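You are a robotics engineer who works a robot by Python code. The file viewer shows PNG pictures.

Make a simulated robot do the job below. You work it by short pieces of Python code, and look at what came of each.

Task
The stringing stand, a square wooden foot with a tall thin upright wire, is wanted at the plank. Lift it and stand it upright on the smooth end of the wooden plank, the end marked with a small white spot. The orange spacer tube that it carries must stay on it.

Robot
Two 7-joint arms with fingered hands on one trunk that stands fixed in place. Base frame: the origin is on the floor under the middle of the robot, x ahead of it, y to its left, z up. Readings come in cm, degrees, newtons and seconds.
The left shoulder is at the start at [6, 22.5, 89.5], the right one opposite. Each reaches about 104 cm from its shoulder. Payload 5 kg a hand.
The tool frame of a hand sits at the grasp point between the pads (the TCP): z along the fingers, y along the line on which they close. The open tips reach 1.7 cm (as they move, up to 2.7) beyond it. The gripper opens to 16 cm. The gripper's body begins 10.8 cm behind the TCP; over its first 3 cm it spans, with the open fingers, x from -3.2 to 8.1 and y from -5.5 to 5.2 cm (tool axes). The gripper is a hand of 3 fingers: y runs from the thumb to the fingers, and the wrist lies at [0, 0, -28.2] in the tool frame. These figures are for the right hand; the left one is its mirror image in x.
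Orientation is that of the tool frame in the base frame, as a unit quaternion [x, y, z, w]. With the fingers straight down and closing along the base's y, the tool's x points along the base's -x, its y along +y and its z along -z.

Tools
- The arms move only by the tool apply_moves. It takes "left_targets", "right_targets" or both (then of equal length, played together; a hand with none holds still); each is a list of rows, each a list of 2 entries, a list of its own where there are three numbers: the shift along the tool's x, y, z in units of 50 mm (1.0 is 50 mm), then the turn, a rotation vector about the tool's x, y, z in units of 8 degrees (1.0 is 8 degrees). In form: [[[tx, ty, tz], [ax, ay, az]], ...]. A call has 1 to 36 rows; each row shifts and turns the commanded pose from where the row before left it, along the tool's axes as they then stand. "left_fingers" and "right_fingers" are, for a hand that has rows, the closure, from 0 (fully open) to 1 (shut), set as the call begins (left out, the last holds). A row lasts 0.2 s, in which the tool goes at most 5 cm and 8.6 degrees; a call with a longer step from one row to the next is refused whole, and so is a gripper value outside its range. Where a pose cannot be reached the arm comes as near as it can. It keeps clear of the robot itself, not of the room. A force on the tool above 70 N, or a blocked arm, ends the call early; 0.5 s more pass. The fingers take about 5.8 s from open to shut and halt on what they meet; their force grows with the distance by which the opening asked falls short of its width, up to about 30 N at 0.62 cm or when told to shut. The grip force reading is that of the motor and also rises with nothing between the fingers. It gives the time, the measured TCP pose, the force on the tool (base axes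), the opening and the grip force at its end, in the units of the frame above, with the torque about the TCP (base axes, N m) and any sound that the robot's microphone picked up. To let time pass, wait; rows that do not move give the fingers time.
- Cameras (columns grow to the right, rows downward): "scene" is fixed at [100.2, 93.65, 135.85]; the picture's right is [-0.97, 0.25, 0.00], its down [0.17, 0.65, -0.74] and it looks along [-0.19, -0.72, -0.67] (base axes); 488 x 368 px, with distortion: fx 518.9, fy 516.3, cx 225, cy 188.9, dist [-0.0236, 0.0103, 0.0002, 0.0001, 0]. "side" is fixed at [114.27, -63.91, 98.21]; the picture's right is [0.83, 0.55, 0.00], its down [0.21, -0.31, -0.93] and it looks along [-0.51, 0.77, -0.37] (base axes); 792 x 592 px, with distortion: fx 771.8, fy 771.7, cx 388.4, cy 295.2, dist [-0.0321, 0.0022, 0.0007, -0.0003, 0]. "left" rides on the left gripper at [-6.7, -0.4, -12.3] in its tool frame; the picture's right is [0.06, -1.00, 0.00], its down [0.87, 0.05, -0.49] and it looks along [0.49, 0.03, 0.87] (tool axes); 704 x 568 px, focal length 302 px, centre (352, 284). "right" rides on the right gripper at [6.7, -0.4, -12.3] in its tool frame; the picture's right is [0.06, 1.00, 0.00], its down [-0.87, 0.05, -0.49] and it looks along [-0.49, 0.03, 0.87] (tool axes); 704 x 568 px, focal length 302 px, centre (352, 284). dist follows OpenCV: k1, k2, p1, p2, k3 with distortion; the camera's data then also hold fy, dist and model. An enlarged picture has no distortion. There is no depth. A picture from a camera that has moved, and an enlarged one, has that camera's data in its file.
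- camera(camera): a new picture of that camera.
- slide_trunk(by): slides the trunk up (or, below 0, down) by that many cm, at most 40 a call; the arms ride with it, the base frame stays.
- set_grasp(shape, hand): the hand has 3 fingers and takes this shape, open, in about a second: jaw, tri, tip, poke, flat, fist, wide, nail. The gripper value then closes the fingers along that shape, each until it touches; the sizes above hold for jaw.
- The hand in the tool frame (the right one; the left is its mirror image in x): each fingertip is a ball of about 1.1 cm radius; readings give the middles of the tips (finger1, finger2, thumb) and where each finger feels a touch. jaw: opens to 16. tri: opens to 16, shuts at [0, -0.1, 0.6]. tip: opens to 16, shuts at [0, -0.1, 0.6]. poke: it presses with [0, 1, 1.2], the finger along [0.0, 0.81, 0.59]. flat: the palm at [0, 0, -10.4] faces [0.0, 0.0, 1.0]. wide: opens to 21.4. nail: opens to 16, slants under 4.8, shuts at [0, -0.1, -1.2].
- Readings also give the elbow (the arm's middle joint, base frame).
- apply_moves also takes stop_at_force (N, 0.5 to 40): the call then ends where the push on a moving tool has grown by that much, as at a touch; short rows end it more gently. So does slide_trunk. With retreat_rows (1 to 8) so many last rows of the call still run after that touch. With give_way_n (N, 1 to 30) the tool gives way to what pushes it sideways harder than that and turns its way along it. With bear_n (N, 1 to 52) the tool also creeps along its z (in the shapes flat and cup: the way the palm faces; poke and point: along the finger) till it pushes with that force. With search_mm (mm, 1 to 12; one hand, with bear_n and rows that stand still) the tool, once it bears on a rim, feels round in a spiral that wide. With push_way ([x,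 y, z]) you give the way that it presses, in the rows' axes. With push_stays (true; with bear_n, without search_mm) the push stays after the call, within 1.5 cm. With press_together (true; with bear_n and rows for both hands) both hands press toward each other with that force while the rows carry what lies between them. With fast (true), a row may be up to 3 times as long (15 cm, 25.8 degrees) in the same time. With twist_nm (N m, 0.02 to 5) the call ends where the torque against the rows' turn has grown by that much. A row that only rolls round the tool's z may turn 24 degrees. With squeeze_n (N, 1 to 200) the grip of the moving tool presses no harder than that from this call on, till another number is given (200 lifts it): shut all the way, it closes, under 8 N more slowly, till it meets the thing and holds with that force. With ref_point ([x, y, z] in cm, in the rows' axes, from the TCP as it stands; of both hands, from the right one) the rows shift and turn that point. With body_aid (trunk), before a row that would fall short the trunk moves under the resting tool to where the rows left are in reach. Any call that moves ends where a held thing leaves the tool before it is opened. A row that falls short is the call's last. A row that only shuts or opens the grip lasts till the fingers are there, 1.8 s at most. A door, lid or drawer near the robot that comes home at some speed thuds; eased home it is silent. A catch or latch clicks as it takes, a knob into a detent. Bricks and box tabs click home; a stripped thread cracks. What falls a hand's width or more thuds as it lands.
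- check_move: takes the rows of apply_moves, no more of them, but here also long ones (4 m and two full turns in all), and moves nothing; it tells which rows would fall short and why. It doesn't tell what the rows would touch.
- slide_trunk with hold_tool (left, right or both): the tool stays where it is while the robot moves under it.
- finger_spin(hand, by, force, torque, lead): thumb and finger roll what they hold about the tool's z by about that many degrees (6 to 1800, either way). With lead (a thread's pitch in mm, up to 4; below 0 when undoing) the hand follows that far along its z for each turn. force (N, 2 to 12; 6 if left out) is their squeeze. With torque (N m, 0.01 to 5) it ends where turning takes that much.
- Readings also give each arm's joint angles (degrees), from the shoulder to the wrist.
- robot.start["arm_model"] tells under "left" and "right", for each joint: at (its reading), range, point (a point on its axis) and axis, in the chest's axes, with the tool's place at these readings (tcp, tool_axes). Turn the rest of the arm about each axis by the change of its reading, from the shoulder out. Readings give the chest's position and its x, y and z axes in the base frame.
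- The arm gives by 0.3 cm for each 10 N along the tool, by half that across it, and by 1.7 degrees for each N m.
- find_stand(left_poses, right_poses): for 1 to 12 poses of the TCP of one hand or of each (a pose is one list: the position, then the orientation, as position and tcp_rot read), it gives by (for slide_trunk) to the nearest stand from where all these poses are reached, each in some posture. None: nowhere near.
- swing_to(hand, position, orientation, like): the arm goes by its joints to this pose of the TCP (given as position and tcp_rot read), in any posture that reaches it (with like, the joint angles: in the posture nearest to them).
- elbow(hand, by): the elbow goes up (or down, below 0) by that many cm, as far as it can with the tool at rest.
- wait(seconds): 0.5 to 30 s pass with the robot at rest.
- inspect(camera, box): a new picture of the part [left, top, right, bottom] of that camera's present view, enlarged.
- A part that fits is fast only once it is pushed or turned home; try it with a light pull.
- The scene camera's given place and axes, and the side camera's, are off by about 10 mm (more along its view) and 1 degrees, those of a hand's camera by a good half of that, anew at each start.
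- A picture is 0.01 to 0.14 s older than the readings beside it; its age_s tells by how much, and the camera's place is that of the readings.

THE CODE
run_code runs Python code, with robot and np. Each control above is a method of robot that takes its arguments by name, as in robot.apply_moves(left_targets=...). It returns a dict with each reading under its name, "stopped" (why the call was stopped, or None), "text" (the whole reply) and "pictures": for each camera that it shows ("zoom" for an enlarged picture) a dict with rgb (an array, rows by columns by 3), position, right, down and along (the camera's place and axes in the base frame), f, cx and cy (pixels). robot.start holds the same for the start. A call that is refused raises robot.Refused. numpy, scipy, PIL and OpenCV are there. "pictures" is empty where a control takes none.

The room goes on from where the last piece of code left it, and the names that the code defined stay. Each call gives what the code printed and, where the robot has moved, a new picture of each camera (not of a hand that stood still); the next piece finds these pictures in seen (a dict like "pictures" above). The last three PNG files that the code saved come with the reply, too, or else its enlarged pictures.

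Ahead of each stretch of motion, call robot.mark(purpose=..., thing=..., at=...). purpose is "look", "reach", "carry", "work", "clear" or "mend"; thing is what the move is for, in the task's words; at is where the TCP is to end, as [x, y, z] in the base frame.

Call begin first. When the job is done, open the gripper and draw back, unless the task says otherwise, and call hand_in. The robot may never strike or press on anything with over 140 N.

Request:
begin()

```text
The code runs in /workdir/runs/start0.
t: 0.0
left_position: [69.26, 31.35, 81.49]
left_tcp_rot: [0.0, 1.0, 0.001, 0.0]
left_wrist_force: [0.2, -0.1, 0.2]
left_torque: [-0.01, 0.02, -0.07]
left_finger_gap: 16.01
left_grasp_force: 0.1
left_shape: jaw
left_fingertips: [[-1.53, 9.12, 0.59], [1.46, 9.13, 0.54], [-0.06, -9.19, 0.46]]
left_joint angles: [-9.6, 40.3, -19.8, 68.2, -32.3, 84.8, 62.2]
left_elbow: [34.47, 28.71, 117.45]
right_position: [70.01, -31.01, 78.58]
right_tcp_rot: [0.0, 1.0, 0.001, 0.0]
right_wrist_force: [-0.3, 0.4, -0.3]
right_torque: [0.0, -0.04, 0.04]
right_finger_gap: 15.99
right_grasp_force: 0.1
right_shape: jaw
right_fingertips: [[1.52, 9.02, 0.67], [-1.53, 8.97, 0.66], [0.02, -9.17, 0.44]]
right_joint angles: [-1.0, 41.6, -5.0, 68.6, -41.7, 82.8, -110.3]
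right_elbow: [35.69, -31.71, 115.68]
trunk travel left (down, up): [-28.3, 30.7]
chest position: [0.06, 0.01, 89.54]
chest axes: [[1.0, -0.0002, -0.0001], [0.0002, 1.0, 0.0], [0.0001, 0.0, 1.0]]
at 0 s; pictures: scene, right, left, side
```

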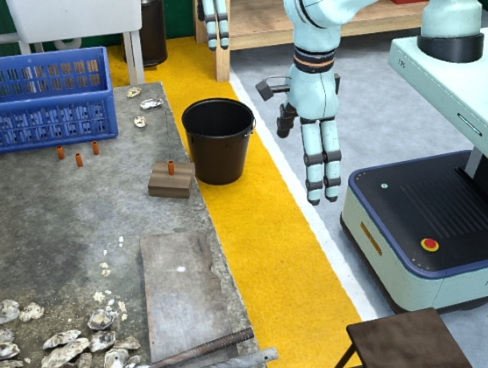

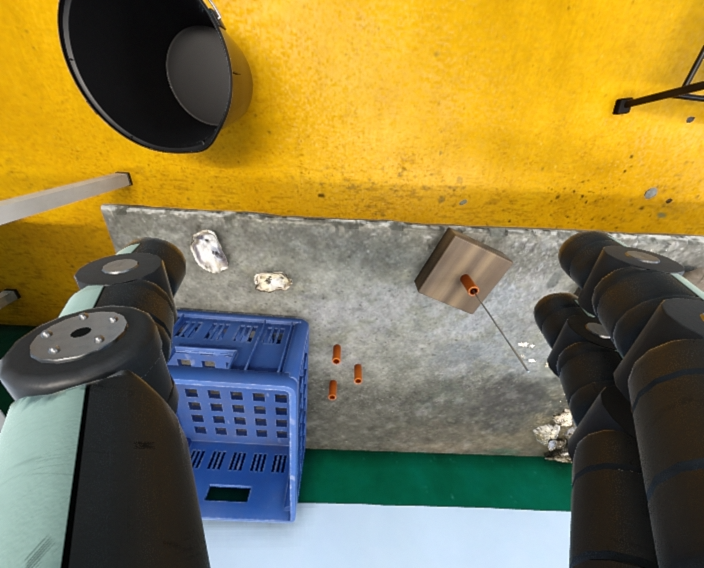

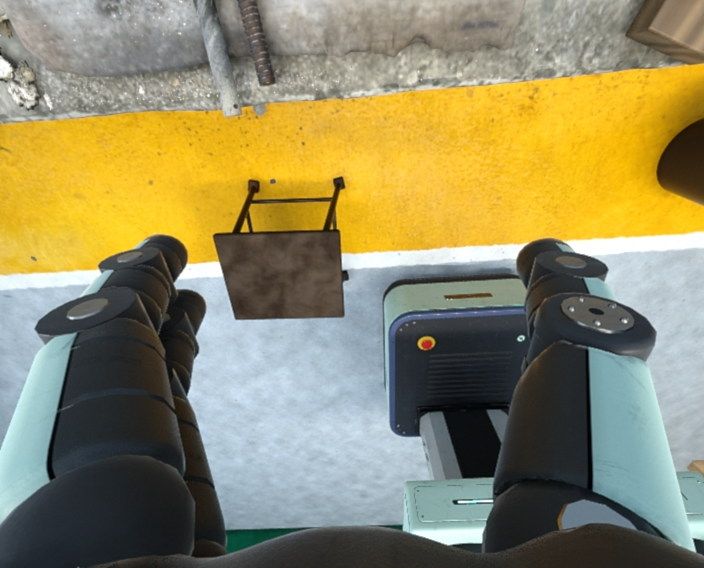

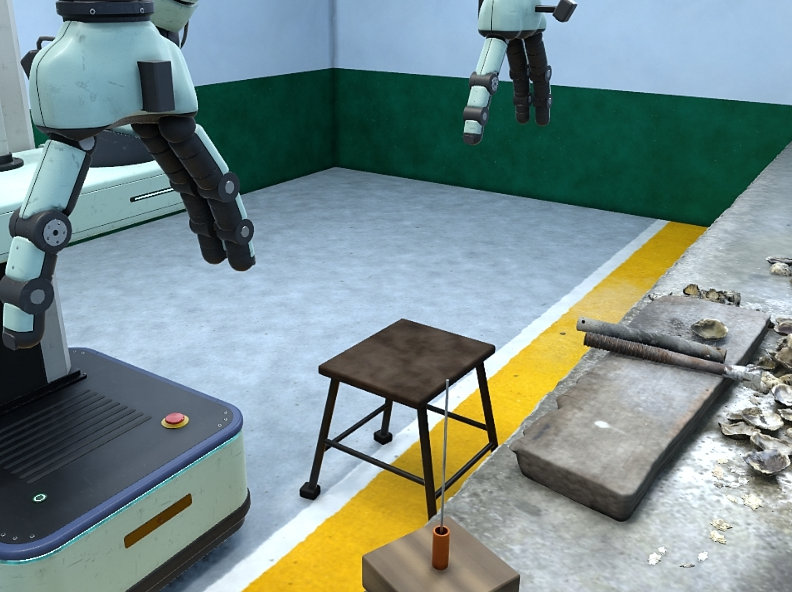

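```python
from PIL import Image
S=robot.start
print(S.keys())
for k,p in S['pictures'].items():
    print(k,{a:(b if a!='rgb' else b.shape) for a,b in p.items()})
print(S['arm_model'])
z1=robot.inspect(camera='side',box=[340,360,560,592])['pictures']['zoom']
z2=robot.inspect(camera='scene',box=[125,100,225,210])['pictures']['zoom']
z3=robot.inspect(camera='right',box=[400,215,560,385])['pictures']['zoom']
for z in (z1,z2,z3): print({a:(b if a!='rgb' else b.shape) for a,b in z.items()})
```

```text
dict_keys(['stopped', 'text', 't', 'left_position', 'left_tcp_rot', 'left_wrist_force', 'left_torque', 'left_finger_gap', 'left_grasp_force', 'left_shape', 'left_fingertips', 'left_joint angles', 'left_elbow', 'right_position', 'right_tcp_rot', 'right_wrist_force', 'right_torque', 'right_finger_gap', 'right_grasp_force', 'right_shape', 'right_fingertips', 'right_joint angles', 'right_elbow', 'trunk travel left (down, up)', 'chest position', 'chest axes', 'pictures', 'arm_model'])
scene {'position': array([100.2 ,  93.65, 135.85]), 'right': array([-0.9681,  0.2507,  0.    ]), 'down': array([ 0.1672,  0.6458, -0.745 ]), 'along': array([-0.1867, -0.7212, -0.6671]), 'f': 518.9, 'cx': 225.0, 'cy': 188.9, 'fy': 516.3, 'dist': array([-0.0236,  0.0103,  0.0002,  0.0001,  0.    ]), 'model': 'radial', 'age_s': 0.052, 'rgb': (368, 488, 3)}
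right {'position': array([ 63.26, -31.25,  90.93]), 'right': array([-6.180e-02,  9.981e-01,  2.000e-04]), 'down': array([0.8696, 0.0537, 0.491 ]), 'along': array([ 0.49  ,  0.0305, -0.8711]), 'f': 302.5, 'cx': 352.0, 'cy': 284.0, 'age_s': 0.029, 'rgb': (568, 704, 3)}
left {'position': array([75.92, 30.92, 93.63]), 'right': array([-6.25e-02, -9.98e-01, -6.00e-04]), 'down': array([-0.8696,  0.0542,  0.4909]), 'along': array([-0.4899,  0.0312, -0.8713]), 'f': 302.5, 'cx': 352.0, 'cy': 284.0, 'age_s': 0.033, 'rgb': (568, 704, 3)}
side {'position': array([114.27, -63.91,  98.21]), 'right': array([0.8319, 0.5549, 0.    ]), 'down': array([ 0.2078, -0.3116, -0.9272]), 'along': array([-0.5145,  0.7714, -0.3745]), 'f': 771.8, 'cx': 388.4, 'cy': 295.2, 'fy': 771.7, 'dist': array([-0.0321,  0.0022,  0.0007, -0.0003,  0.    ]), 'model': 'radial', 'age_s': 0.034, 'rgb': (592, 792, 3)}
{'left': {'at': [-9.57, 40.26, -19.77, 68.15, -32.29, 84.81, 62.23], 'range': [[-129.0, 129.0], [-84.0, 118.0], [-147.0, 147.0], [2.0, 147.0], [-164.0, 164.0], [-164.0, 164.0], [-172.0, 172.0]], 'point': [[5.99, 16.63, -16.03], [5.99, 22.48, 0.01], [13.67, 24.42, 9.09], [34.56, 28.91, 27.78], [46.45, 30.1, 27.84], [69.2, 31.37, 20.2], [69.2, 31.37, 13.2]], 'axis': [[-0.0001, 0.3429, 0.9394], [0.1663, 0.9263, -0.3381], [-0.6372, -0.1607, -0.7538], [-0.098, 0.987, -0.1276], [-0.9467, -0.0529, 0.3179], [-0.4033, 0.7663, 0.5001], [-0.0002, 0.0, 1.0]], 'slides': [False, False, False, False, False, False, False], 'tcp': [69.21, 31.37, -7.97], 'tool_axes': [[-1.0, 0.0003, -0.0002], [0.0003, 1.0, 0.0], [0.0002, 0.0, -1.0]]}, 'right': {'at': [-0.97, 41.6, -4.98, 68.57, -41.65, 82.8, -110.34], 'range': [[-129.0, 129.0], [-84.0, 118.0], [-147.0, 147.0], [2.0, 147.0], [-164.0, 164.0], [-164.0, 164.0], [-172.0, 172.0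]], 'point': [[5.99, -16.63, -16.03], [5.99, -22.48, 0.01], [13.99, -25.44, 8.52], [35.55, -31.74, 25.87], [47.49, -32.22, 25.46], [70.02, -30.86, 17.19], [70.02, -30.86, 10.19]], 'axis': [[0.0001, 0.3429, -0.9394], [-0.017, 0.9392, 0.3428], [0.6638, -0.2458, 0.7064], [0.048, 0.9565, 0.2878], [0.9373, 0.0565, -0.3439], [0.3012, 0.8118, -0.5002], [0.0002, -0.0001, -1.0]], 'slides': [False, False, False, False, False, False, False], 'tcp': [70.02, -30.87, -10.98], 'tool_axes': [[-1.0, 0.0001, -0.0002], [0.0001, 1.0, -0.0001], [0.0002, -0.0001, -1.0]]}}
{'position': array([114.27, -63.91,  98.21]), 'right': array([0.8319, 0.5549, 0.    ]), 'down': array([ 0.2078, -0.3116, -0.9272]), 'along': array([-0.5145,  0.7714, -0.3745]), 'f': 1940.4, 'cx': 240.0, 'cy': -163.1, 'age_s': 0.034, 'rgb': (588, 792, 3)}
{'position': array([100.2 ,  93.65, 135.85]), 'right': array([-0.9681,  0.2507,  0.    ]), 'down': array([ 0.1672,  0.6458, -0.745 ]), 'along': array([-0.1867, -0.7212, -0.6671]), 'f': 1745.9, 'cx': 412.4, 'cy': 301.0, 'age_s': 0.052, 'rgb': (372, 488, 3)}
{'position': array([ 63.26, -31.25,  90.93]), 'right': array([-6.180e-02,  9.981e-01,  2.000e-04]), 'down': array([0.8696, 0.0537, 0.491 ]), 'along': array([ 0.49  ,  0.0305, -0.8711]), 'f': 1010.7, 'cx': -75.7, 'cy': 230.5, 'age_s': 0.029, 'rgb': (568, 704, 3)}
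at 0 s; pictures: 002_zoom.png, 003_zoom.png, 004_zoom.png
```

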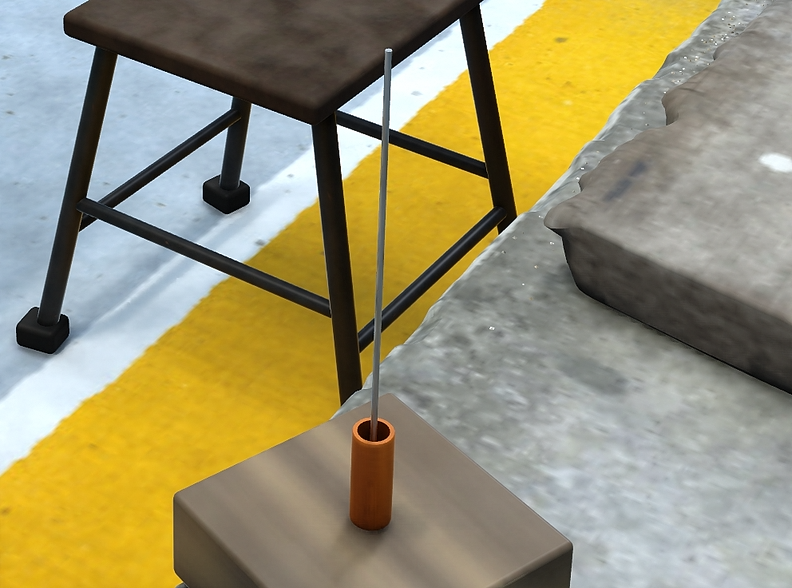

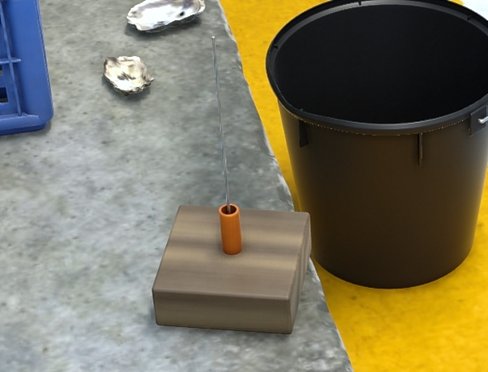

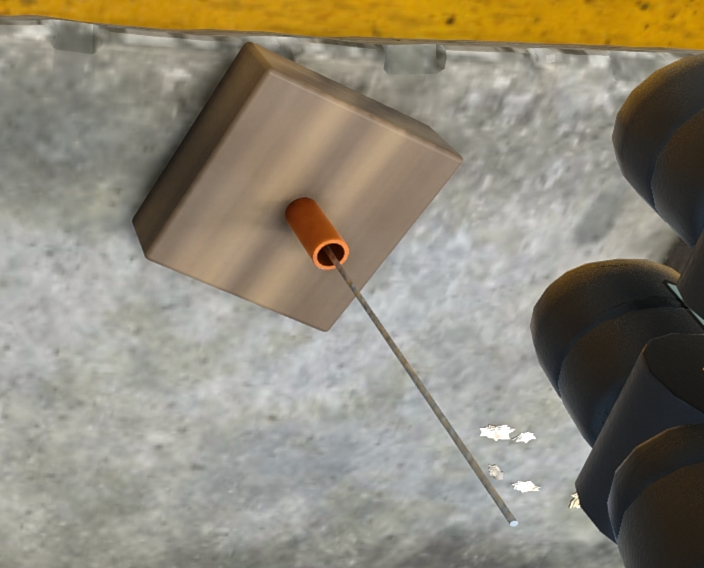

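```python
import cv2
def ray(p,uv):
    u,v=uv
    if 'dist' in p:
        K=np.array([[p['f'],0,p['cx']],[0,p['fy'],p['cy']],[0,0,1]])
        x,y=cv2.undistortPoints(np.array([[[u,v]]],float),K,np.array(p['dist']))[0,0]
    else:
        x=(u-p['cx'])/p['f'];y=(v-p['cy'])/p['f']
    d=x*p['right']+y*p['down']+p['along']
    return np.array(p['position']),d/np.linalg.norm(d)
def tri(*obs):
    A=np.zeros((3,3));b=np.zeros(3);R=[]
    for p,uv in obs:
        o,d=ray(p,uv);M=np.eye(3)-np.outer(d,d);A+=M;b+=M@o;R.append((o,M))
    X=np.linalg.solve(A,b)
    return X.round(2),[round(float(np.linalg.norm(M@(X-o))),2) for o,M in R]
def onz(p,uv,z):
    o,d=ray(p,uv);return (o+d*(z-o[2])/d[2]).round(2)
def proj(p,X):
    d=np.array(X)-p['position'];w=d@p['along']
    return np.array([p['cx']+p['f']*(d@p['right'])/w,p['cy']+p.get('fy',p['f'])*(d@p['down'])/w])
print('tip',tri((z1,(388.5,50)),(z2,(213,37)),(z3,(513.5,523))))
print('tubetop',tri((z1,(373.5,430)),(z2,(229.5,210)),(z3,(331,254))))
print('A(-x,+y)',tri((z1,(175,495)),(z2,(291,298)),(z3,(463,159))))
print('B(+x,+y)',tri((z1,(390,393)),(z2,(153,290)),(z3,(327,331))))
print('C(+x,-y)',tri((z1,(573,543)),(z2,(179,206)),(z3,(146,258))))
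print('D(-x,-y)',tri((z2,(309,212)),(z3,(269,69))))
print('Dbottom',tri((z2,(311,247)),(z3,(248,41))))
P=S['pictures']
print('spot',tri((P['scene'],(181,269)),(P['side'],(601.5,424))))
z4=robot.inspect(camera='side',box=[490,270,792,540])['pictures']['zoom']
z5=robot.inspect(camera='scene',box=[110,215,290,368])['pictures']['zoom']
z6=robot.inspect(camera='left',box=[400,0,704,200])['pictures']['zoom']
```

```text
tip (array([ 86.55, -11.55,  66.91]), [0.98, 1.05, 0.86])
tubetop (array([ 86.39, -11.75,  50.8 ]), [0.79, 1.13, 0.87])
A(-x,+y) (array([80.94, -8.66, 45.54]), [5.96, 3.13, 4.71])
B(+x,+y) (array([90.24, -9.33, 49.48]), [5.13, 4.73, 0.74])
C(+x,-y) (array([ 91.49, -15.78,  48.49]), [4.24, 0.67, 3.93])
D(-x,-y) (array([ 79.7 , -14.66,  46.73]), [1.09, 1.09])
Dbottom (array([ 79.65, -14.63,  43.05]), [1.13, 1.13])
spot (array([90.72, 20.51, 46.92]), [0.55, 0.55])
at 0 s; pictures: 005_zoom.png, 006_zoom.png, 007_zoom.png
```

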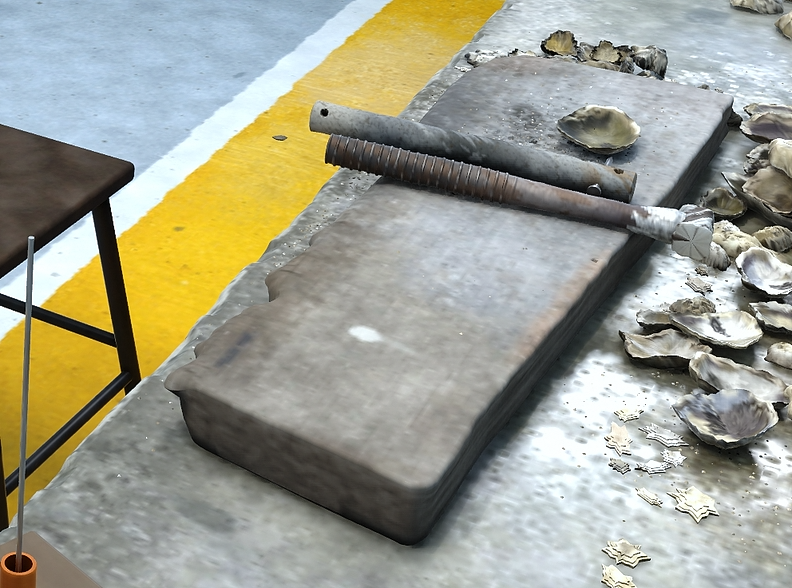

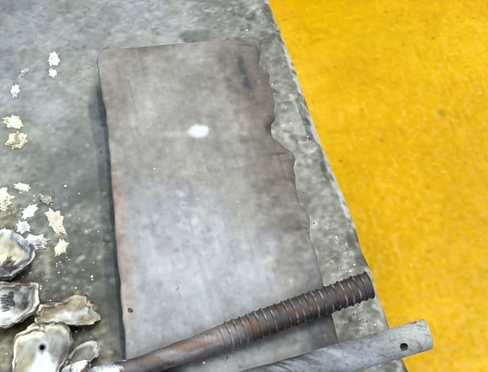

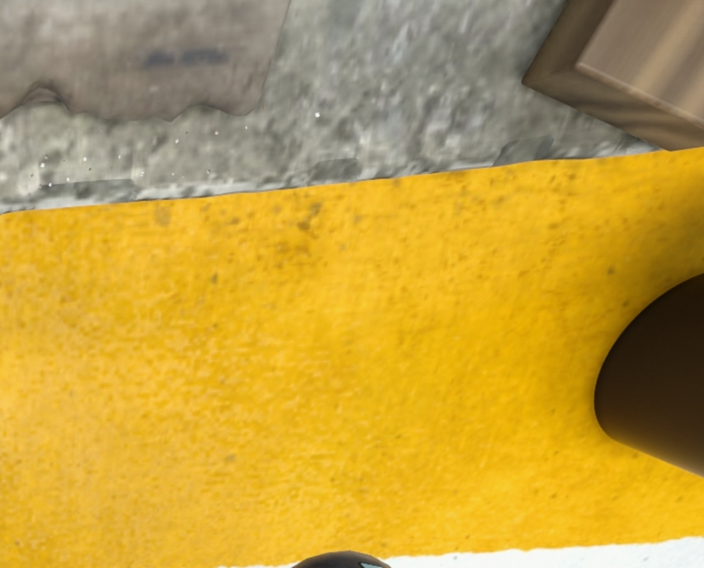

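```python
print('A',tri((z1,(390,393)),(z2,(291,298)),(z3,(463,159)),(z6,(577,67))))
print('B',tri((z1,(573,543)),(z2,(153,290)),(z3,(327,331))))
print('C',tri((z2,(179,206)),(z3,(146,258))))
print('D',tri((z1,(175,495)),(z2,(309,212)),(z3,(269,69))))
z7=robot.inspect(camera='scene',box=[30,70,180,180])['pictures']['zoom']
z8=robot.inspect(camera='right',box=[170,210,400,420])['pictures']['zoom']
z9=robot.inspect(camera='left',box=[150,0,550,370])['pictures']['zoom']
```

```text
A (array([82.97, -5.01, 46.87]), [0.56, 1.25, 1.0, 0.49])
B (array([93.31, -8.63, 46.66]), [0.8, 1.02, 0.79])
C (array([ 90.08, -18.43,  46.4 ]), [0.8, 0.8])
D (array([ 79.41, -15.03,  46.66]), [0.64, 1.28, 1.02])
at 0 s; pictures: 008_zoom.png, 009_zoom.png, 010_zoom.png
```

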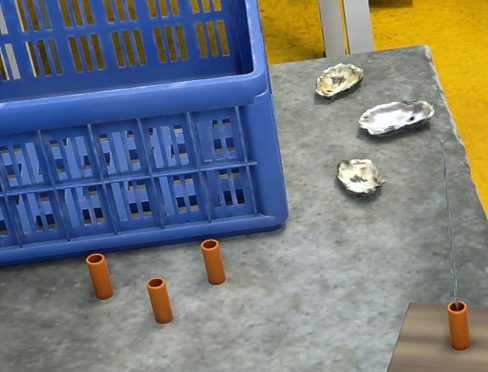

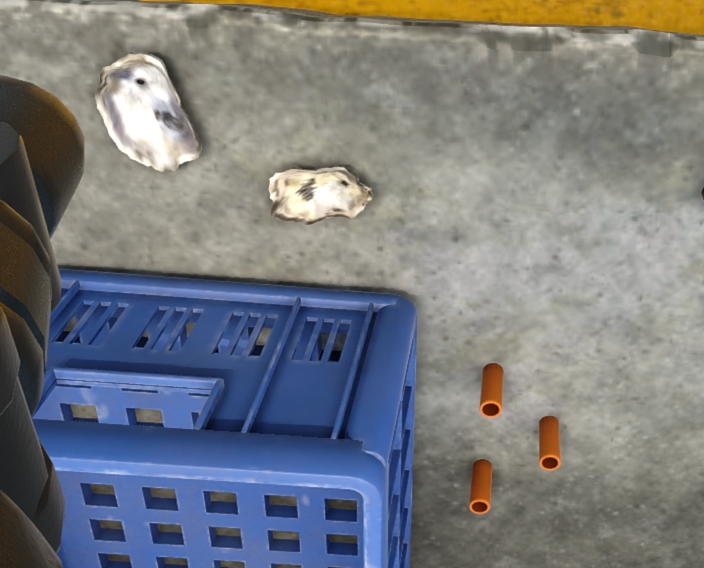

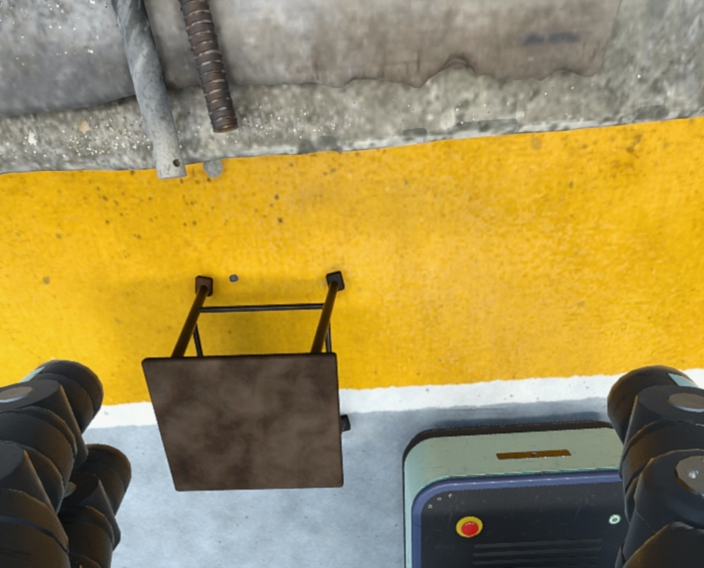

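```python
z10=robot.inspect(camera='scene',box=[280,150,488,368])['pictures']['zoom']
z11=robot.inspect(camera='side',box=[0,190,520,580])['pictures']['zoom']
z12=robot.inspect(camera='side',box=[420,0,620,160])['pictures']['zoom']
```

```text
at 0 s; pictures: 011_zoom.png, 012_zoom.png, 013_zoom.png
```

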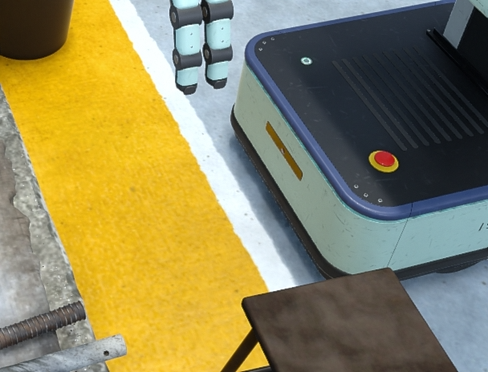

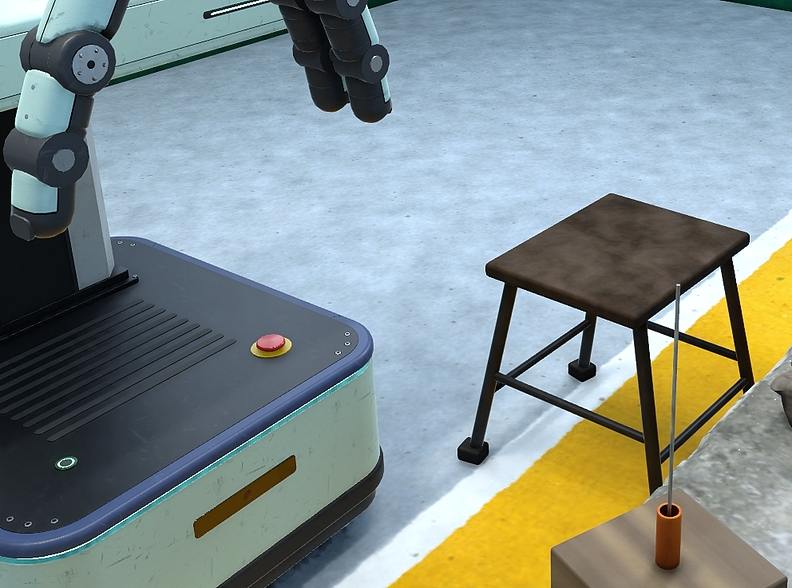

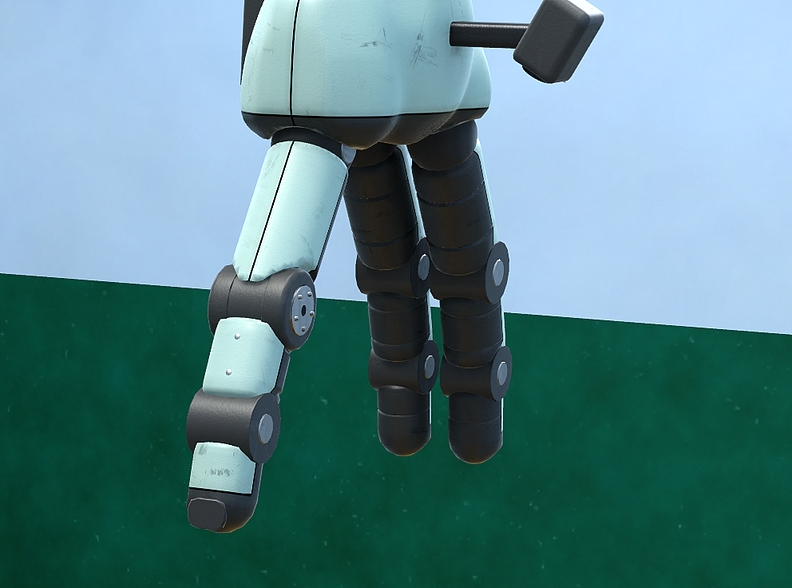

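```python
from scipy.optimize import least_squares
from scipy.spatial.transform import Rotation as Rot
def tips(r,h):
    R=Rot.from_quat(r[h+'_tcp_rot']);return np.array(r[h+'_position'])+R.apply(np.array(r[h+'_fingertips']))
TL=tips(S,'left');TR=tips(S,'right');print(TL,TR)
cam={id(z):n for z,n in [(z1,'side'),(z2,'scene'),(z3,'right'),(z4,'side'),(z5,'scene'),(z6,'left'),(z7,'scene'),(z8,'right'),(z9,'left'),(z10,'scene'),(z11,'side'),(z12,'side')]}
free={'estop':[(z10,(384,158)),(z11,(271,341)),(z9,(469,527))],
'green':[(z10,(306,61)),(z11,(66,463)),(z9,(615,519))],
's1':[(z10,(243,298)),(z11,(634,318)),(z9,(336,353))],
's2':[(z10,(390,267)),(z11,(486,265)),(z9,(343,486))],
's3':[(z11,(611,193)),(z9,(176,490))],
's4':[(z11,(749,234)),(z9,(142,359))],
'hole':[(z5,(404,347)),(z4,(324,112)),(z9,(176,162))],
't1':[(z7,(210,244)),(z8,(490,409))],
't2':[(z7,(156,283)),(z8,(550,463))],
't3':[(z7,(95,259)),(z8,(479,507))],
'tubetop':[(z1,(373.5,430)),(z2,(229.5,210)),(z3,(331,254))],
'spot':[(z4,(365,334)),(z5,(198,131))],
'stain':[(z4,(235,350)),(z5,(243,72)),(z6,(184,59))],
}
known={'l0':(TL[0],[(z12,(476,438)),(z10,(187,83))]),'l1':(TL[1],[(z12,(404,432)),(z10,(216,79))]),'l2':(TL[2],[(z12,(222,503))]),
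'r0':(TR[0],[(z11,(330,92))]),'r1':(TR[1],[(z11,(371,102))]),'r2':(TR[2],[(z11,(42,212))])}
stand_obs={'A':[(z1,(390,392)),(z2,(291,298)),(z3,(464,159)),(z6,(577,67))],
'B':[(z1,(574,543)),(z2,(152,290)),(z3,(327,332))],
'C':[(z2,(179,205)),(z3,(145,258))],
'D':[(z1,(173,495)),(z2,(310,212)),(z3,(269,69))],
'Ab':[(z2,(292,334)),(z6,(521,83))],'Bb':[(z2,(156,325))],'Cb':[(z3,(132,220))],'Db':[(z2,(311,247)),(z3,(248,40)),(z1,(174,572))],
'tip':[(z1,(388.5,50)),(z2,(213,37)),(z3,(513.5,523))]}
names=['scene','side','left','right']
def adj(p,c):
    R=Rot.from_rotvec(np.radians(c[3:]));q=dict(p)
    q['position']=np.array(p['position'])+c[:3]
    for k in('right','down','along'):q[k]=R.apply(p[k])
    return q
def stand_pts(s):
    x,y,zt,a,w,h,L=s;u=np.array([np.cos(a),np.sin(a),0]);v=np.array([-np.sin(a),np.cos(a),0]);c=np.array([x,y,zt])
    d={'A':c+w/2*(-u+v),'B':c+w/2*(u+v),'C':c+w/2*(u-v),'D':c+w/2*(-u-v),'tip':c+[0,0,L]}
    for k in 'ABCD':d[k+'b']=d[k]-[0,0,h]
    return d
def res(x,verbose=False):
    C={n:x[6*i:6*i+6] for i,n in enumerate(names)};r=[]
    for n in names:
        s=1 if n in('scene','side') else .55
        r+=list(C[n][:3]/(.7*s))+list(C[n][3:]/(.6*s))
    sp=stand_pts(x[24:31]);F=x[31:].reshape(-1,3)
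    def add(k,X,obs,sg):
        for p,uv in obs:
            e=proj(adj(p,C[cam[id(p)]]),X)-uv;r.extend(e/sg)
            if verbose and np.abs(e).max()>2:print(k,cam[id(p)],e.round(1))
    for k,o in stand_obs.items():add(k,sp[k],o,1.5)
    for (k,o),X in zip(free.items(),F):add(k,X,o,1.5 if k!='stain' else 4)
    for k,(X,o) in known.items():add(k,X,o,4)
    ks=list(free);zb=x[26]-x[29];tl=F[ks.index('tubetop')][2]-x[26]
    for t in('t1','t2','t3'):r.append((F[ks.index(t)][2]-zb-tl)/.2)
    return np.array(r)
x0=np.r_[np.zeros(24),[86.4,-11.7,46.7,-.33,11,3.7,20],np.concatenate([tri(*o)[0] for o in free.values()])]
sol=least_squares(res,x0,loss='soft_l1');x=sol.x;res(x,True)
CAL={n:x[6*i:6*i+6] for i,n in enumerate(names)}
print({k:v.round(2) for k,v in CAL.items()});print('stand',x[24:31].round(2),np.degrees(x[27]))
sd=np.sqrt(np.diag(np.linalg.inv(sol.jac.T@sol.jac)));print(sd[24:31].round(2))
for k,X in zip(free,x[31:].reshape(-1,3)):print(k,X.round(2))
print({k:v.round(1) for k,v in stand_pts(x[24:31]).items()})
```

```text
[[70.79       40.47116176 80.91824116]
 [67.8        40.48106174 80.96826106]
 [69.32       22.16093838 81.01162094]] [[ 68.49       -21.98867804  77.92804132]
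 [ 71.54       -22.03869794  77.9379413 ]
 [ 69.99       -40.17910166  78.1216609 ]]
hole scene [  9.9 -11.7]
hole side [0.6 3.9]
hole left [-2.2 -0.5]
stain scene [1.  3.2]
l0 scene [-1.   2.8]
l1 side [ 0.6 -2.1]
l2 side [ 2.8 -1.8]
r0 side [-0.9  2.6]
r1 side [-1.8  2.9]
{'scene': array([-0.45,  0.96,  0.32, -0.45, -0.04, -0.71]), 'side': array([-0.74, -0.45,  0.2 ,  0.25, -0.21, -0.3 ]), 'left': array([ 0.07,  0.1 ,  0.77, -0.01, -0.09, -0.27]), 'right': array([ 0.6 , -0.69, -1.43, -0.01, -0.19,  0.  ])}
stand [ 85.67 -12.61  47.09  -0.37  10.76   3.75  20.02] -20.976856863043288
[0.24 0.21 0.19 0.   0.06 0.06 0.12]
estop [17.65 13.56 27.53]
green [ 17.44 -13.28  26.78]
s1 [54.46 35.09 32.26]
s2 [32.14 35.95 32.35]
s3 [33.28 63.31 32.49]
s4 [55.6  62.38 32.35]
hole [78.04 46.29 48.74]
t1 [104.61 -32.41  47.28]
t2 [109.59 -27.87  47.29]
t3 [114.59 -32.87  47.28]
tubetop [ 85.65 -12.59  51.16]
spot [90.03 20.64 47.27]
stain [84.32 14.97 47.16]
{'A': array([82.6, -5.7, 47.1]), 'B': array([92.6, -9.5, 47.1]), 'C': array([ 88.8, -19.6,  47.1]), 'D': array([ 78.7, -15.7,  47.1]), 'tip': array([ 85.7, -12.6,  67.1]), 'Ab': array([82.6, -5.7, 43.3]), 'Bb': array([92.6, -9.5, 43.3]), 'Cb': array([ 88.8, -19.6,  43.3]), 'Db': array([ 78.7, -15.7,  43.3])}
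at 0 s; pictures: none, as the robot has not moved
```

```python
def ony(p,uv,y):
    o,d=ray(p,uv);return (o+d*(y-o[1])/d[1])
q=adj(z12,CAL['side'])
for uv,y in [((513,55),29.4),((553,82),29.4),((590,12),29.4),((604,15),32.4),((570,78),32.4)]:
    print(uv,(ony(q,uv,y)-np.array(S['left_position'])).round(1))
def orient(yaw,th):
    a=np.radians(yaw);t=np.radians(th)
    u=np.array([np.cos(a),np.sin(a),0]);v=np.array([-np.sin(a),np.cos(a),0])
    z=np.sin(t)*u-np.cos(t)*np.array([0,0,1.]);return Rot.from_matrix(np.c_[np.cross(v,z),v,z])
def rows_from(p0,R0,poses):
    rows=[];p=np.array(p0,float);R=R0
    for p1,R1 in poses:
        rows.append([(R.inv().apply(p1-p)/5).tolist(),(np.degrees((R.inv()*R1).as_rotvec())/8).tolist()]);p=np.array(p1,float);R=R1
    return rows
def slerp(R0,R1,s):return R0*Rot.from_rotvec((R0.inv()*R1).as_rotvec()*s)
def ease(n):
    t=np.arange(1,n+1)/n;return .35*t+.65*(3*t**2-2*t**3)
def line(p0,R0,p1,R1,n):return [(np.array(p0)+(np.array(p1)-np.array(p0))*s,slerp(R0,R1,s)) for s in ease(n)]
st=x[24:31].copy();TH=40
def grasp_pose(st,off=1.0,hh=2.36):
    Rg=orient(np.degrees(st[3]),TH);u=np.array([np.cos(st[3]),np.sin(st[3]),0])
    mid=np.array([st[0],st[1],st[2]-st[5]+hh])-off*u
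    return mid-Rg.apply([0,0,1.5]),Rg
pg,Rg=grasp_pose(st);ppre=pg-Rg.apply([0,0,11])
p0=np.array(S['left_position']);R0=Rot.from_quat(S['left_tcp_rot'])
Rp=orient(-5,TH);pp=np.array([88.0,20.8,50.8])
print(pg,ppre)
poses=[(ppre,Rg),(pg,Rg),(pg+[0,0,8],Rg),(pp+[0,0,4],Rp),(pp,Rp)]
print(robot.check_move(left_targets=rows_from(p0,R0,poses))['text'])
print(robot.find_stand(left_poses=[list(p)+list(R.as_quat()) for p,R in poses])['text'])
for p,R in poses: print(np.linalg.norm(p+R.apply([0,0,-28.2])-[6,22.5,89.5]))
```

```text
(513, 55) [ 6.3 -1.9 13.9]
(553, 82) [ 7.8 -1.9 13.1]
(590, 12) [ 8.9 -1.9 15.3]
(604, 15) [ 8.2  1.1 15.2]
(570, 78) [ 7.2  1.  13.1]
[ 83.83740998 -11.91178311  46.8427301 ] [77.23535378 -9.38055038 55.26921898]
every row is in reach
left fingertips at the last pose, as now bent (base frame): [[90.3, 29.7, 51.3], [88.0, 29.9, 49.4], [87.5, 11.6, 50.5]]
by: -10.0
61.268118996037224
70.2372180546295
68.26704720765018
65.27010356291498
66.18887212172456
at 0 s; pictures: scene, side
```

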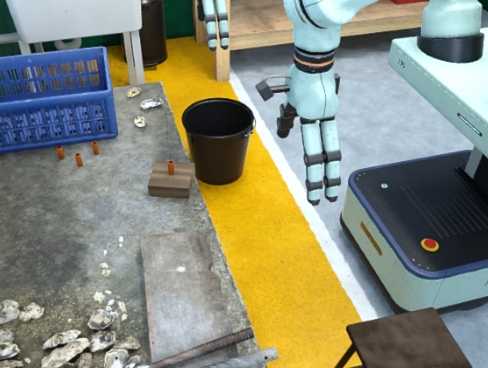

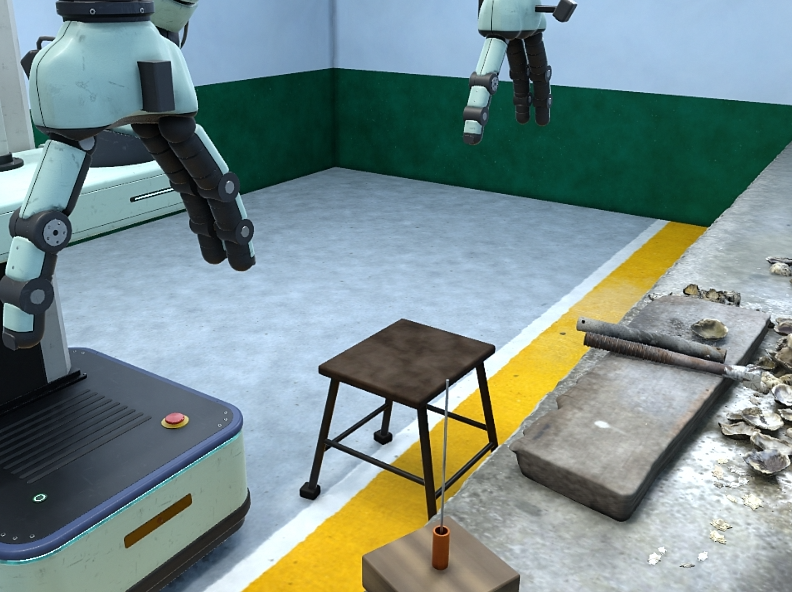

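```python
TH=38
pg,Rg=grasp_pose(st,off=0.8);ppre=pg-Rg.apply([0,0,10])
def bez(P,s):
    P=[np.array(p,float) for p in P]
    while len(P)>1:P=[a+(b-a)*s for a,b in zip(P[:-1],P[1:])]
    return P[0]
def curve(P,R0,R1,n,r0=0,r1=1):
    t=np.linspace(0,1,400);Q=np.array([bez(P,s) for s in t]);L=np.r_[0,np.cumsum(np.linalg.norm(np.diff(Q,axis=0),axis=1))];L/=L[-1]
    return [(bez(P,np.interp(s,L,t)),slerp(R0,R1,np.clip((s-r0)/(r1-r0),0,1))) for s in ease(n)]
path=curve([p0,ppre-Rg.apply([0,0,12]),ppre],R0,Rg,18,0,.95)
rows=rows_from(p0,R0,path)
print(max(np.linalg.norm(r[0]) for r in rows),max(np.linalg.norm(r[1]) for r in rows))
c=robot.check_move(left_targets=rows)['text'];print(c)
if 'every row is in reach' in c:
    robot.mark(purpose='reach',thing='stringing stand',at=pg.round(1).tolist())
    r=robot.apply_moves(left_targets=rows,left_fingers=0.1);print(r['text'])
    cur=(ppre,Rg)
```

```text
0.750502300879964 0.4175015053834524
every row is in reach
left fingertips at the last pose, as now bent (base frame): [[83.0, -1.9, 55.3], [80.8, -1.1, 53.4], [75.2, -18.5, 54.5]]
t: 4.1
left_position: [78.36, -10.02, 54.73]
left_tcp_rot: [0.173, 0.929, -0.062, 0.32]
left_wrist_force: [0.0, -0.2, 0.2]
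left_torque: [0.03, 0.0, 0.05]
left_finger_gap: 14.29
left_grasp_force: 0.1
left_shape: jaw
left_fingertips: [[-1.48, 8.13, 0.68], [1.5, 8.19, 0.69], [0.0, -8.4, 0.59]]
left_joint angles: [-33.7, 75.0, -22.4, 79.3, -11.1, -2.2, 107.9]
left_elbow: [39.92, 5.22, 103.1]
right_position: [70.01, -31.02, 78.57]
right_tcp_rot: [0.0, 1.0, 0.001, 0.0]
right_wrist_force: [0.5, -0.2, 0.5]
right_torque: [-0.03, -0.01, -0.01]
right_finger_gap: 15.99
right_grasp_force: 0.1
right_shape: jaw
right_fingertips: [[1.52, 9.02, 0.67], [-1.53, 8.97, 0.66], [0.02, -9.17, 0.44]]
right_joint angles: [-1.0, 41.6, -5.0, 68.6, -41.6, 82.8, -110.3]
right_elbow: [35.69, -31.71, 115.68]
left joints allow a turn about the tool's z of: [360.0, -160.0]
trunk travel left (down, up): [-28.3, 30.7]
chest position: [0.06, 0.0, 89.54]
chest axes: [[1.0, 0.0, -0.0001], [0.0, 1.0, 0.0001], [0.0001, -0.0001, 1.0]]
at 4 s; pictures: scene, left, side
```

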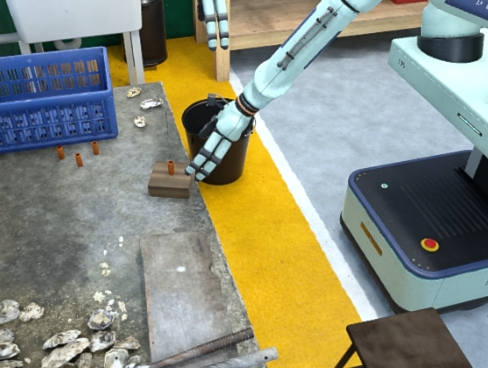

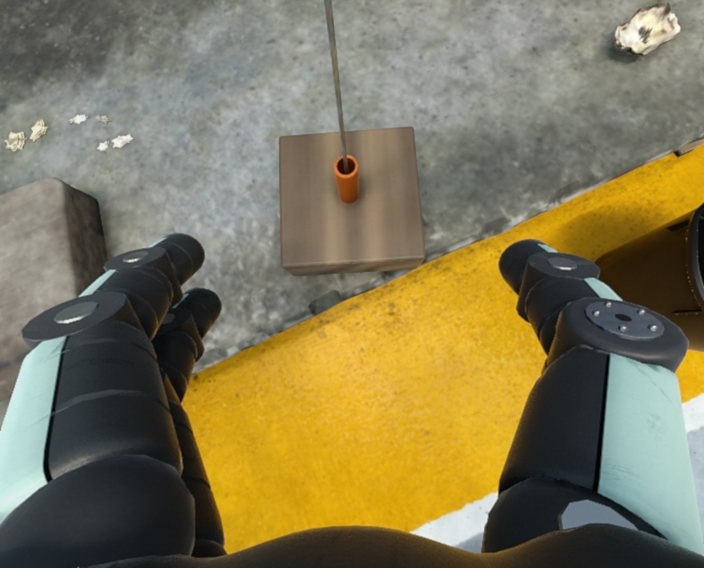

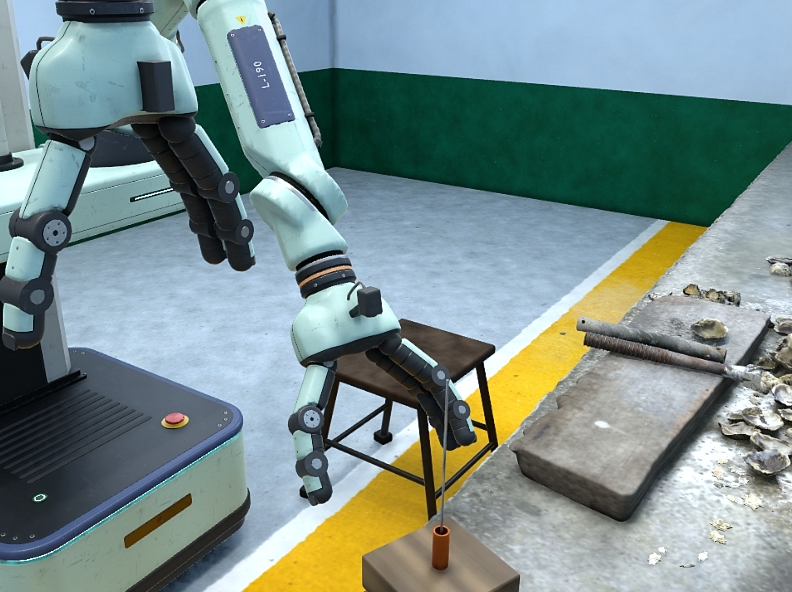

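```python
r1=r;L1=seen['left']
y1=robot.inspect(camera='left',box=[150,100,560,350])['pictures']['zoom']
y2=robot.inspect(camera='side',box=[270,380,550,592])['pictures']['zoom']
y3=robot.inspect(camera='scene',box=[135,125,240,205])['pictures']['zoom']
T1=tips(r1,'left');sp=stand_pts(st)
for n,p in(('left',y1),('side',adj(y2,CAL['side'])),('scene',adj(y3,CAL['scene']))):
    print(n,{k:proj(p,v).round(0).tolist() for k,v in sp.items()},[proj(p,t).round(0).tolist() for t in T1],[round(1.1*p['f']/((t-p['position'])@p['along']),1) for t in T1])
    im=np.ascontiguousarray(p['rgb']).copy()
    for t in T1:
        for d in Rot.random(1500,random_state=1).apply([0,0,1.1]):
            w=t-p['position'];w/=np.linalg.norm(w)
            if abs(d@w+.07)<.1:cv2.circle(im,tuple(int(round(a)) for a in proj(p,t+d)),0,(0,255,0),-1)
    for v in sp.values():cv2.circle(im,tuple(int(round(a)) for a in proj(p,v)),2,(255,0,0),-1)
    Image.fromarray(im).save(f'ov_{n}.png')
```

```text
left {'A': [223.0, 355.0], 'B': [218.0, 123.0], 'C': [456.0, 105.0], 'D': [478.0, 339.0], 'tip': [182.0, -1420.0], 'Ab': [243.0, 370.0], 'Bb': [238.0, 169.0], 'Cb': [444.0, 154.0], 'Db': [462.0, 357.0]} [[49.0, 328.0], [82.0, 420.0], [660.0, 343.0]] [np.float64(40.7), np.float64(36.8), np.float64(40.4)]
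side {'A': [499.0, 374.0], 'B': [701.0, 539.0], 'C': [454.0, 680.0], 'D': [263.0, 487.0], 'tip': [498.0, -1.0], 'Ab': [496.0, 454.0], 'Bb': [694.0, 624.0], 'Cb': [451.0, 770.0], 'Db': [264.0, 571.0]} [[546.0, 163.0], [505.0, 176.0], [148.0, 319.0]] [np.float64(29.4), np.float64(28.5), np.float64(32.6)]
scene {'A': [248.0, 294.0], 'B': [60.0, 282.0], 'C': [98.0, 165.0], 'D': [276.0, 175.0], 'tip': [143.0, -66.0], 'Ab': [251.0, 344.0], 'Bb': [66.0, 331.0], 'Cb': [103.0, 213.0], 'Db': [278.0, 224.0]} [[248.0, 214.0], [292.0, 244.0], [313.0, 47.0]] [np.float64(20.7), np.float64(20.5), np.float64(18.8)]
at 4 s; pictures: ov_left.png, ov_side.png, ov_scene.png
```

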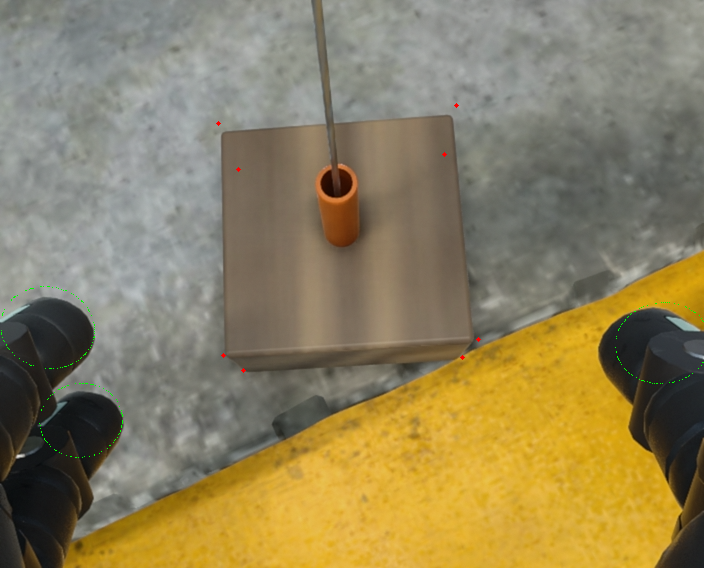

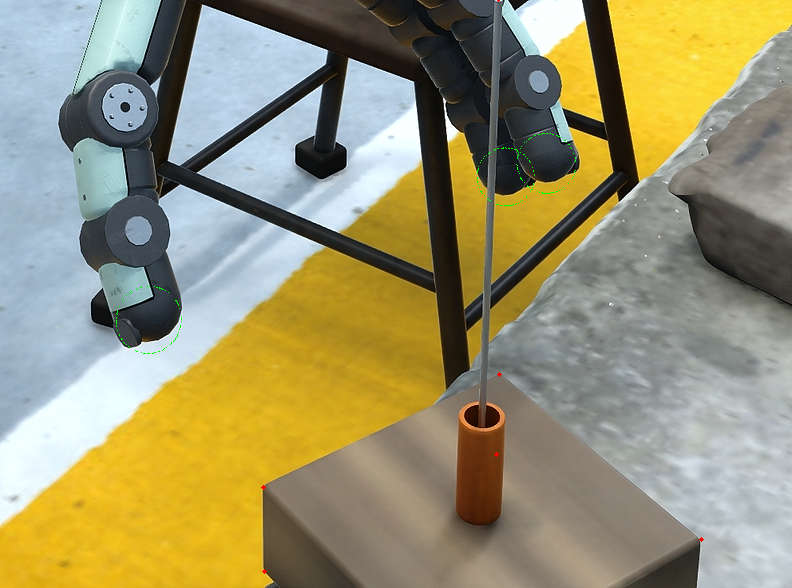

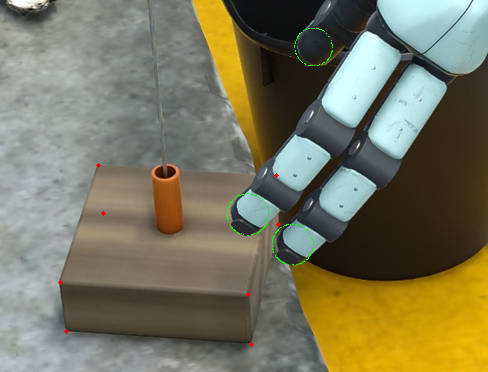

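```python
cam.update({id(y1):'left',id(y2):'side',id(y3):'scene'})
def adj(p,c):
    B=np.c_[p['right'],p['down'],p['along']]
    R=Rot.from_rotvec(B@np.radians(c[3:]));q=dict(p)
    q['position']=np.array(p['position'])+B@(c[:3]*[1,1,1.5])
    for k in('right','down','along'):q[k]=R.apply(p[k])
    return q
for k,uv in{'A':(226,352),'B':(221,131),'C':(453,114),'D':(474,337),'Ab':(244,371),'Db':(459,358)}.items():stand_obs[k].append((y1,uv))
free['tubetop'].append((y1,(337,183)))
free['hole']=free['hole'][1:]
known.update({'m0':(T1[0],[(y2,(547,153)),(y3,(249,214))]),'m1':(T1[1],[(y2,(506,166)),(y3,(293,244))]),'m2':(T1[2],[(y2,(149,308)),(y3,(314,46))])})
x0=np.r_[np.zeros(24),x[24:]]
sol=least_squares(res,x0,loss='soft_l1');x=sol.x;res(x,True)
CAL={n:x[6*i:6*i+6] for i,n in enumerate(names)}
print({k:v.round(2) for k,v in CAL.items()});print('stand',x[24:31].round(2),np.degrees(x[27]))
sd=np.sqrt(np.diag(np.linalg.inv(sol.jac.T@sol.jac)));print(sd[24:31].round(2))
LM={k:X for k,X in zip(free,x[31:].reshape(-1,3))};print(LM['spot'],LM['stain'])
print([proj(adj(y1,CAL['left']),t).round() for t in T1])
zs=LM['spot'][2]
for uv in[(100,50),(255,42),(127,360),(320,280),(230,320)]:print(onz(adj(z5,CAL['scene']),uv,zs))
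for uv in[(170,385),(425,490),(625,238)]:print(onz(adj(z4,CAL['side']),uv,zs))
```

```text
A left [0.5 3.2]
D left [-0.3  2.4]
Ab left [ 2.3 -0.8]
stain scene [1.2 2.1]
l1 side [ 1.1 -3.5]
l2 side [ 3.1 -3.6]
r2 side [ 2.3 -4.3]
m0 side [-2.1  4.8]
m1 side [-1.5  5.3]
m2 side [-0.2  4.5]
{'scene': array([ 0.33,  0.44, -0.78,  0.43,  0.54,  0.63]), 'side': array([-0.75, -0.11, -0.27,  0.06,  0.31, -0.22]), 'left': array([ 0.13, -0.08, -0.4 , -0.1 , -0.2 ,  0.22]), 'right': array([-0.85, -0.15,  1.05, -0.11, -0.05, -0.03])}
stand [ 85.78 -12.71  46.89  -0.37  10.8    3.77  20.11] -21.01896766642474
[0.09 0.11 0.12 0.   0.05 0.06 0.1 ]
[90.14473374 20.6473366  47.09457119] [84.42113368 14.87169689 47.02064747]
[array([ 59., 333.]), array([ 90., 421.]), array([645., 345.])]
[97.31  8.1  47.09]
[82.44 11.09 47.09]
[100.13  41.68  47.09]
[83.66 38.77 47.09]
[91.61 40.4  47.09]
[82.95  9.34 47.09]
[97.67  7.84 47.09]
[100.27  41.8   47.09]
at 4 s; pictures: none, as the robot has not moved
```

```python
st=x[24:31].copy()
Rg=orient(np.degrees(st[3]),TH);u=np.array([np.cos(st[3]),np.sin(st[3]),0])
mid=np.array([st[0],st[1],st[2]-st[5]+2.4])-0.7*u
pg=mid-Rg.apply([0,-0.1,0.9]);print(pg)
rows=rows_from(*cur,line(*cur,pg,Rg,10))
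robot.mark(purpose='reach',thing='stringing stand',at=pg.round(1).tolist())
r=robot.apply_moves(left_targets=rows,left_fingers=0.2,stop_at_force=5);print(r['text'])
cur=(pg,Rg);print(tips(r,'left'))
robot.inspect(camera='side',box=[320,360,580,592]);robot.inspect(camera='scene',box=[125,105,245,205])
```

```text
[ 84.64280972 -12.16513629  46.2311843 ]
t: 9.0
left_position: [84.52, -12.23, 46.17]
left_tcp_rot: [0.173, 0.93, -0.062, 0.32]
left_wrist_force: [-0.7, -0.2, -0.7]
left_torque: [0.01, 0.02, 0.01]
left_finger_gap: 12.66
left_grasp_force: 0.1
left_shape: jaw
left_fingertips: [[-1.55, 7.48, 0.49], [1.48, 7.56, 0.6], [-0.08, -7.6, 0.47]]
left_joint angles: [-25.1, 92.3, -18.4, 49.8, -13.7, 9.9, 101.5]
left_elbow: [42.63, 5.95, 89.96]
right_position: [70.01, -31.02, 78.57]
right_tcp_rot: [0.0, 1.0, 0.001, 0.0]
right_wrist_force: [1.0, -0.6, 0.2]
right_torque: [-0.01, 0.02, 0.0]
right_finger_gap: 15.99
right_grasp_force: 0.1
right_shape: jaw
right_fingertips: [[1.52, 9.02, 0.67], [-1.53, 8.97, 0.66], [0.02, -9.17, 0.44]]
right_joint angles: [-1.0, 41.6, -5.0, 68.6, -41.6, 82.8, -110.3]
right_elbow: [35.69, -31.71, 115.68]
left joints allow a turn about the tool's z of: [310.0, -130.0]
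trunk travel left (down, up): [-28.3, 30.7]
chest position: [0.06, 0.0, 89.54]
chest axes: [[1.0, 0.0, -0.0001], [0.0, 1.0, 0.0001], [0.0001, -0.0001, 1.0]]
[[ 88.6418778   -5.80212974  46.70442251]
 [ 86.50486244  -4.89851856  44.75095068]
 [ 82.10407105 -19.44586937  45.88396413]]
at 9 s; pictures: scene, left, side, 024_zoom.png, 025_zoom.png
```

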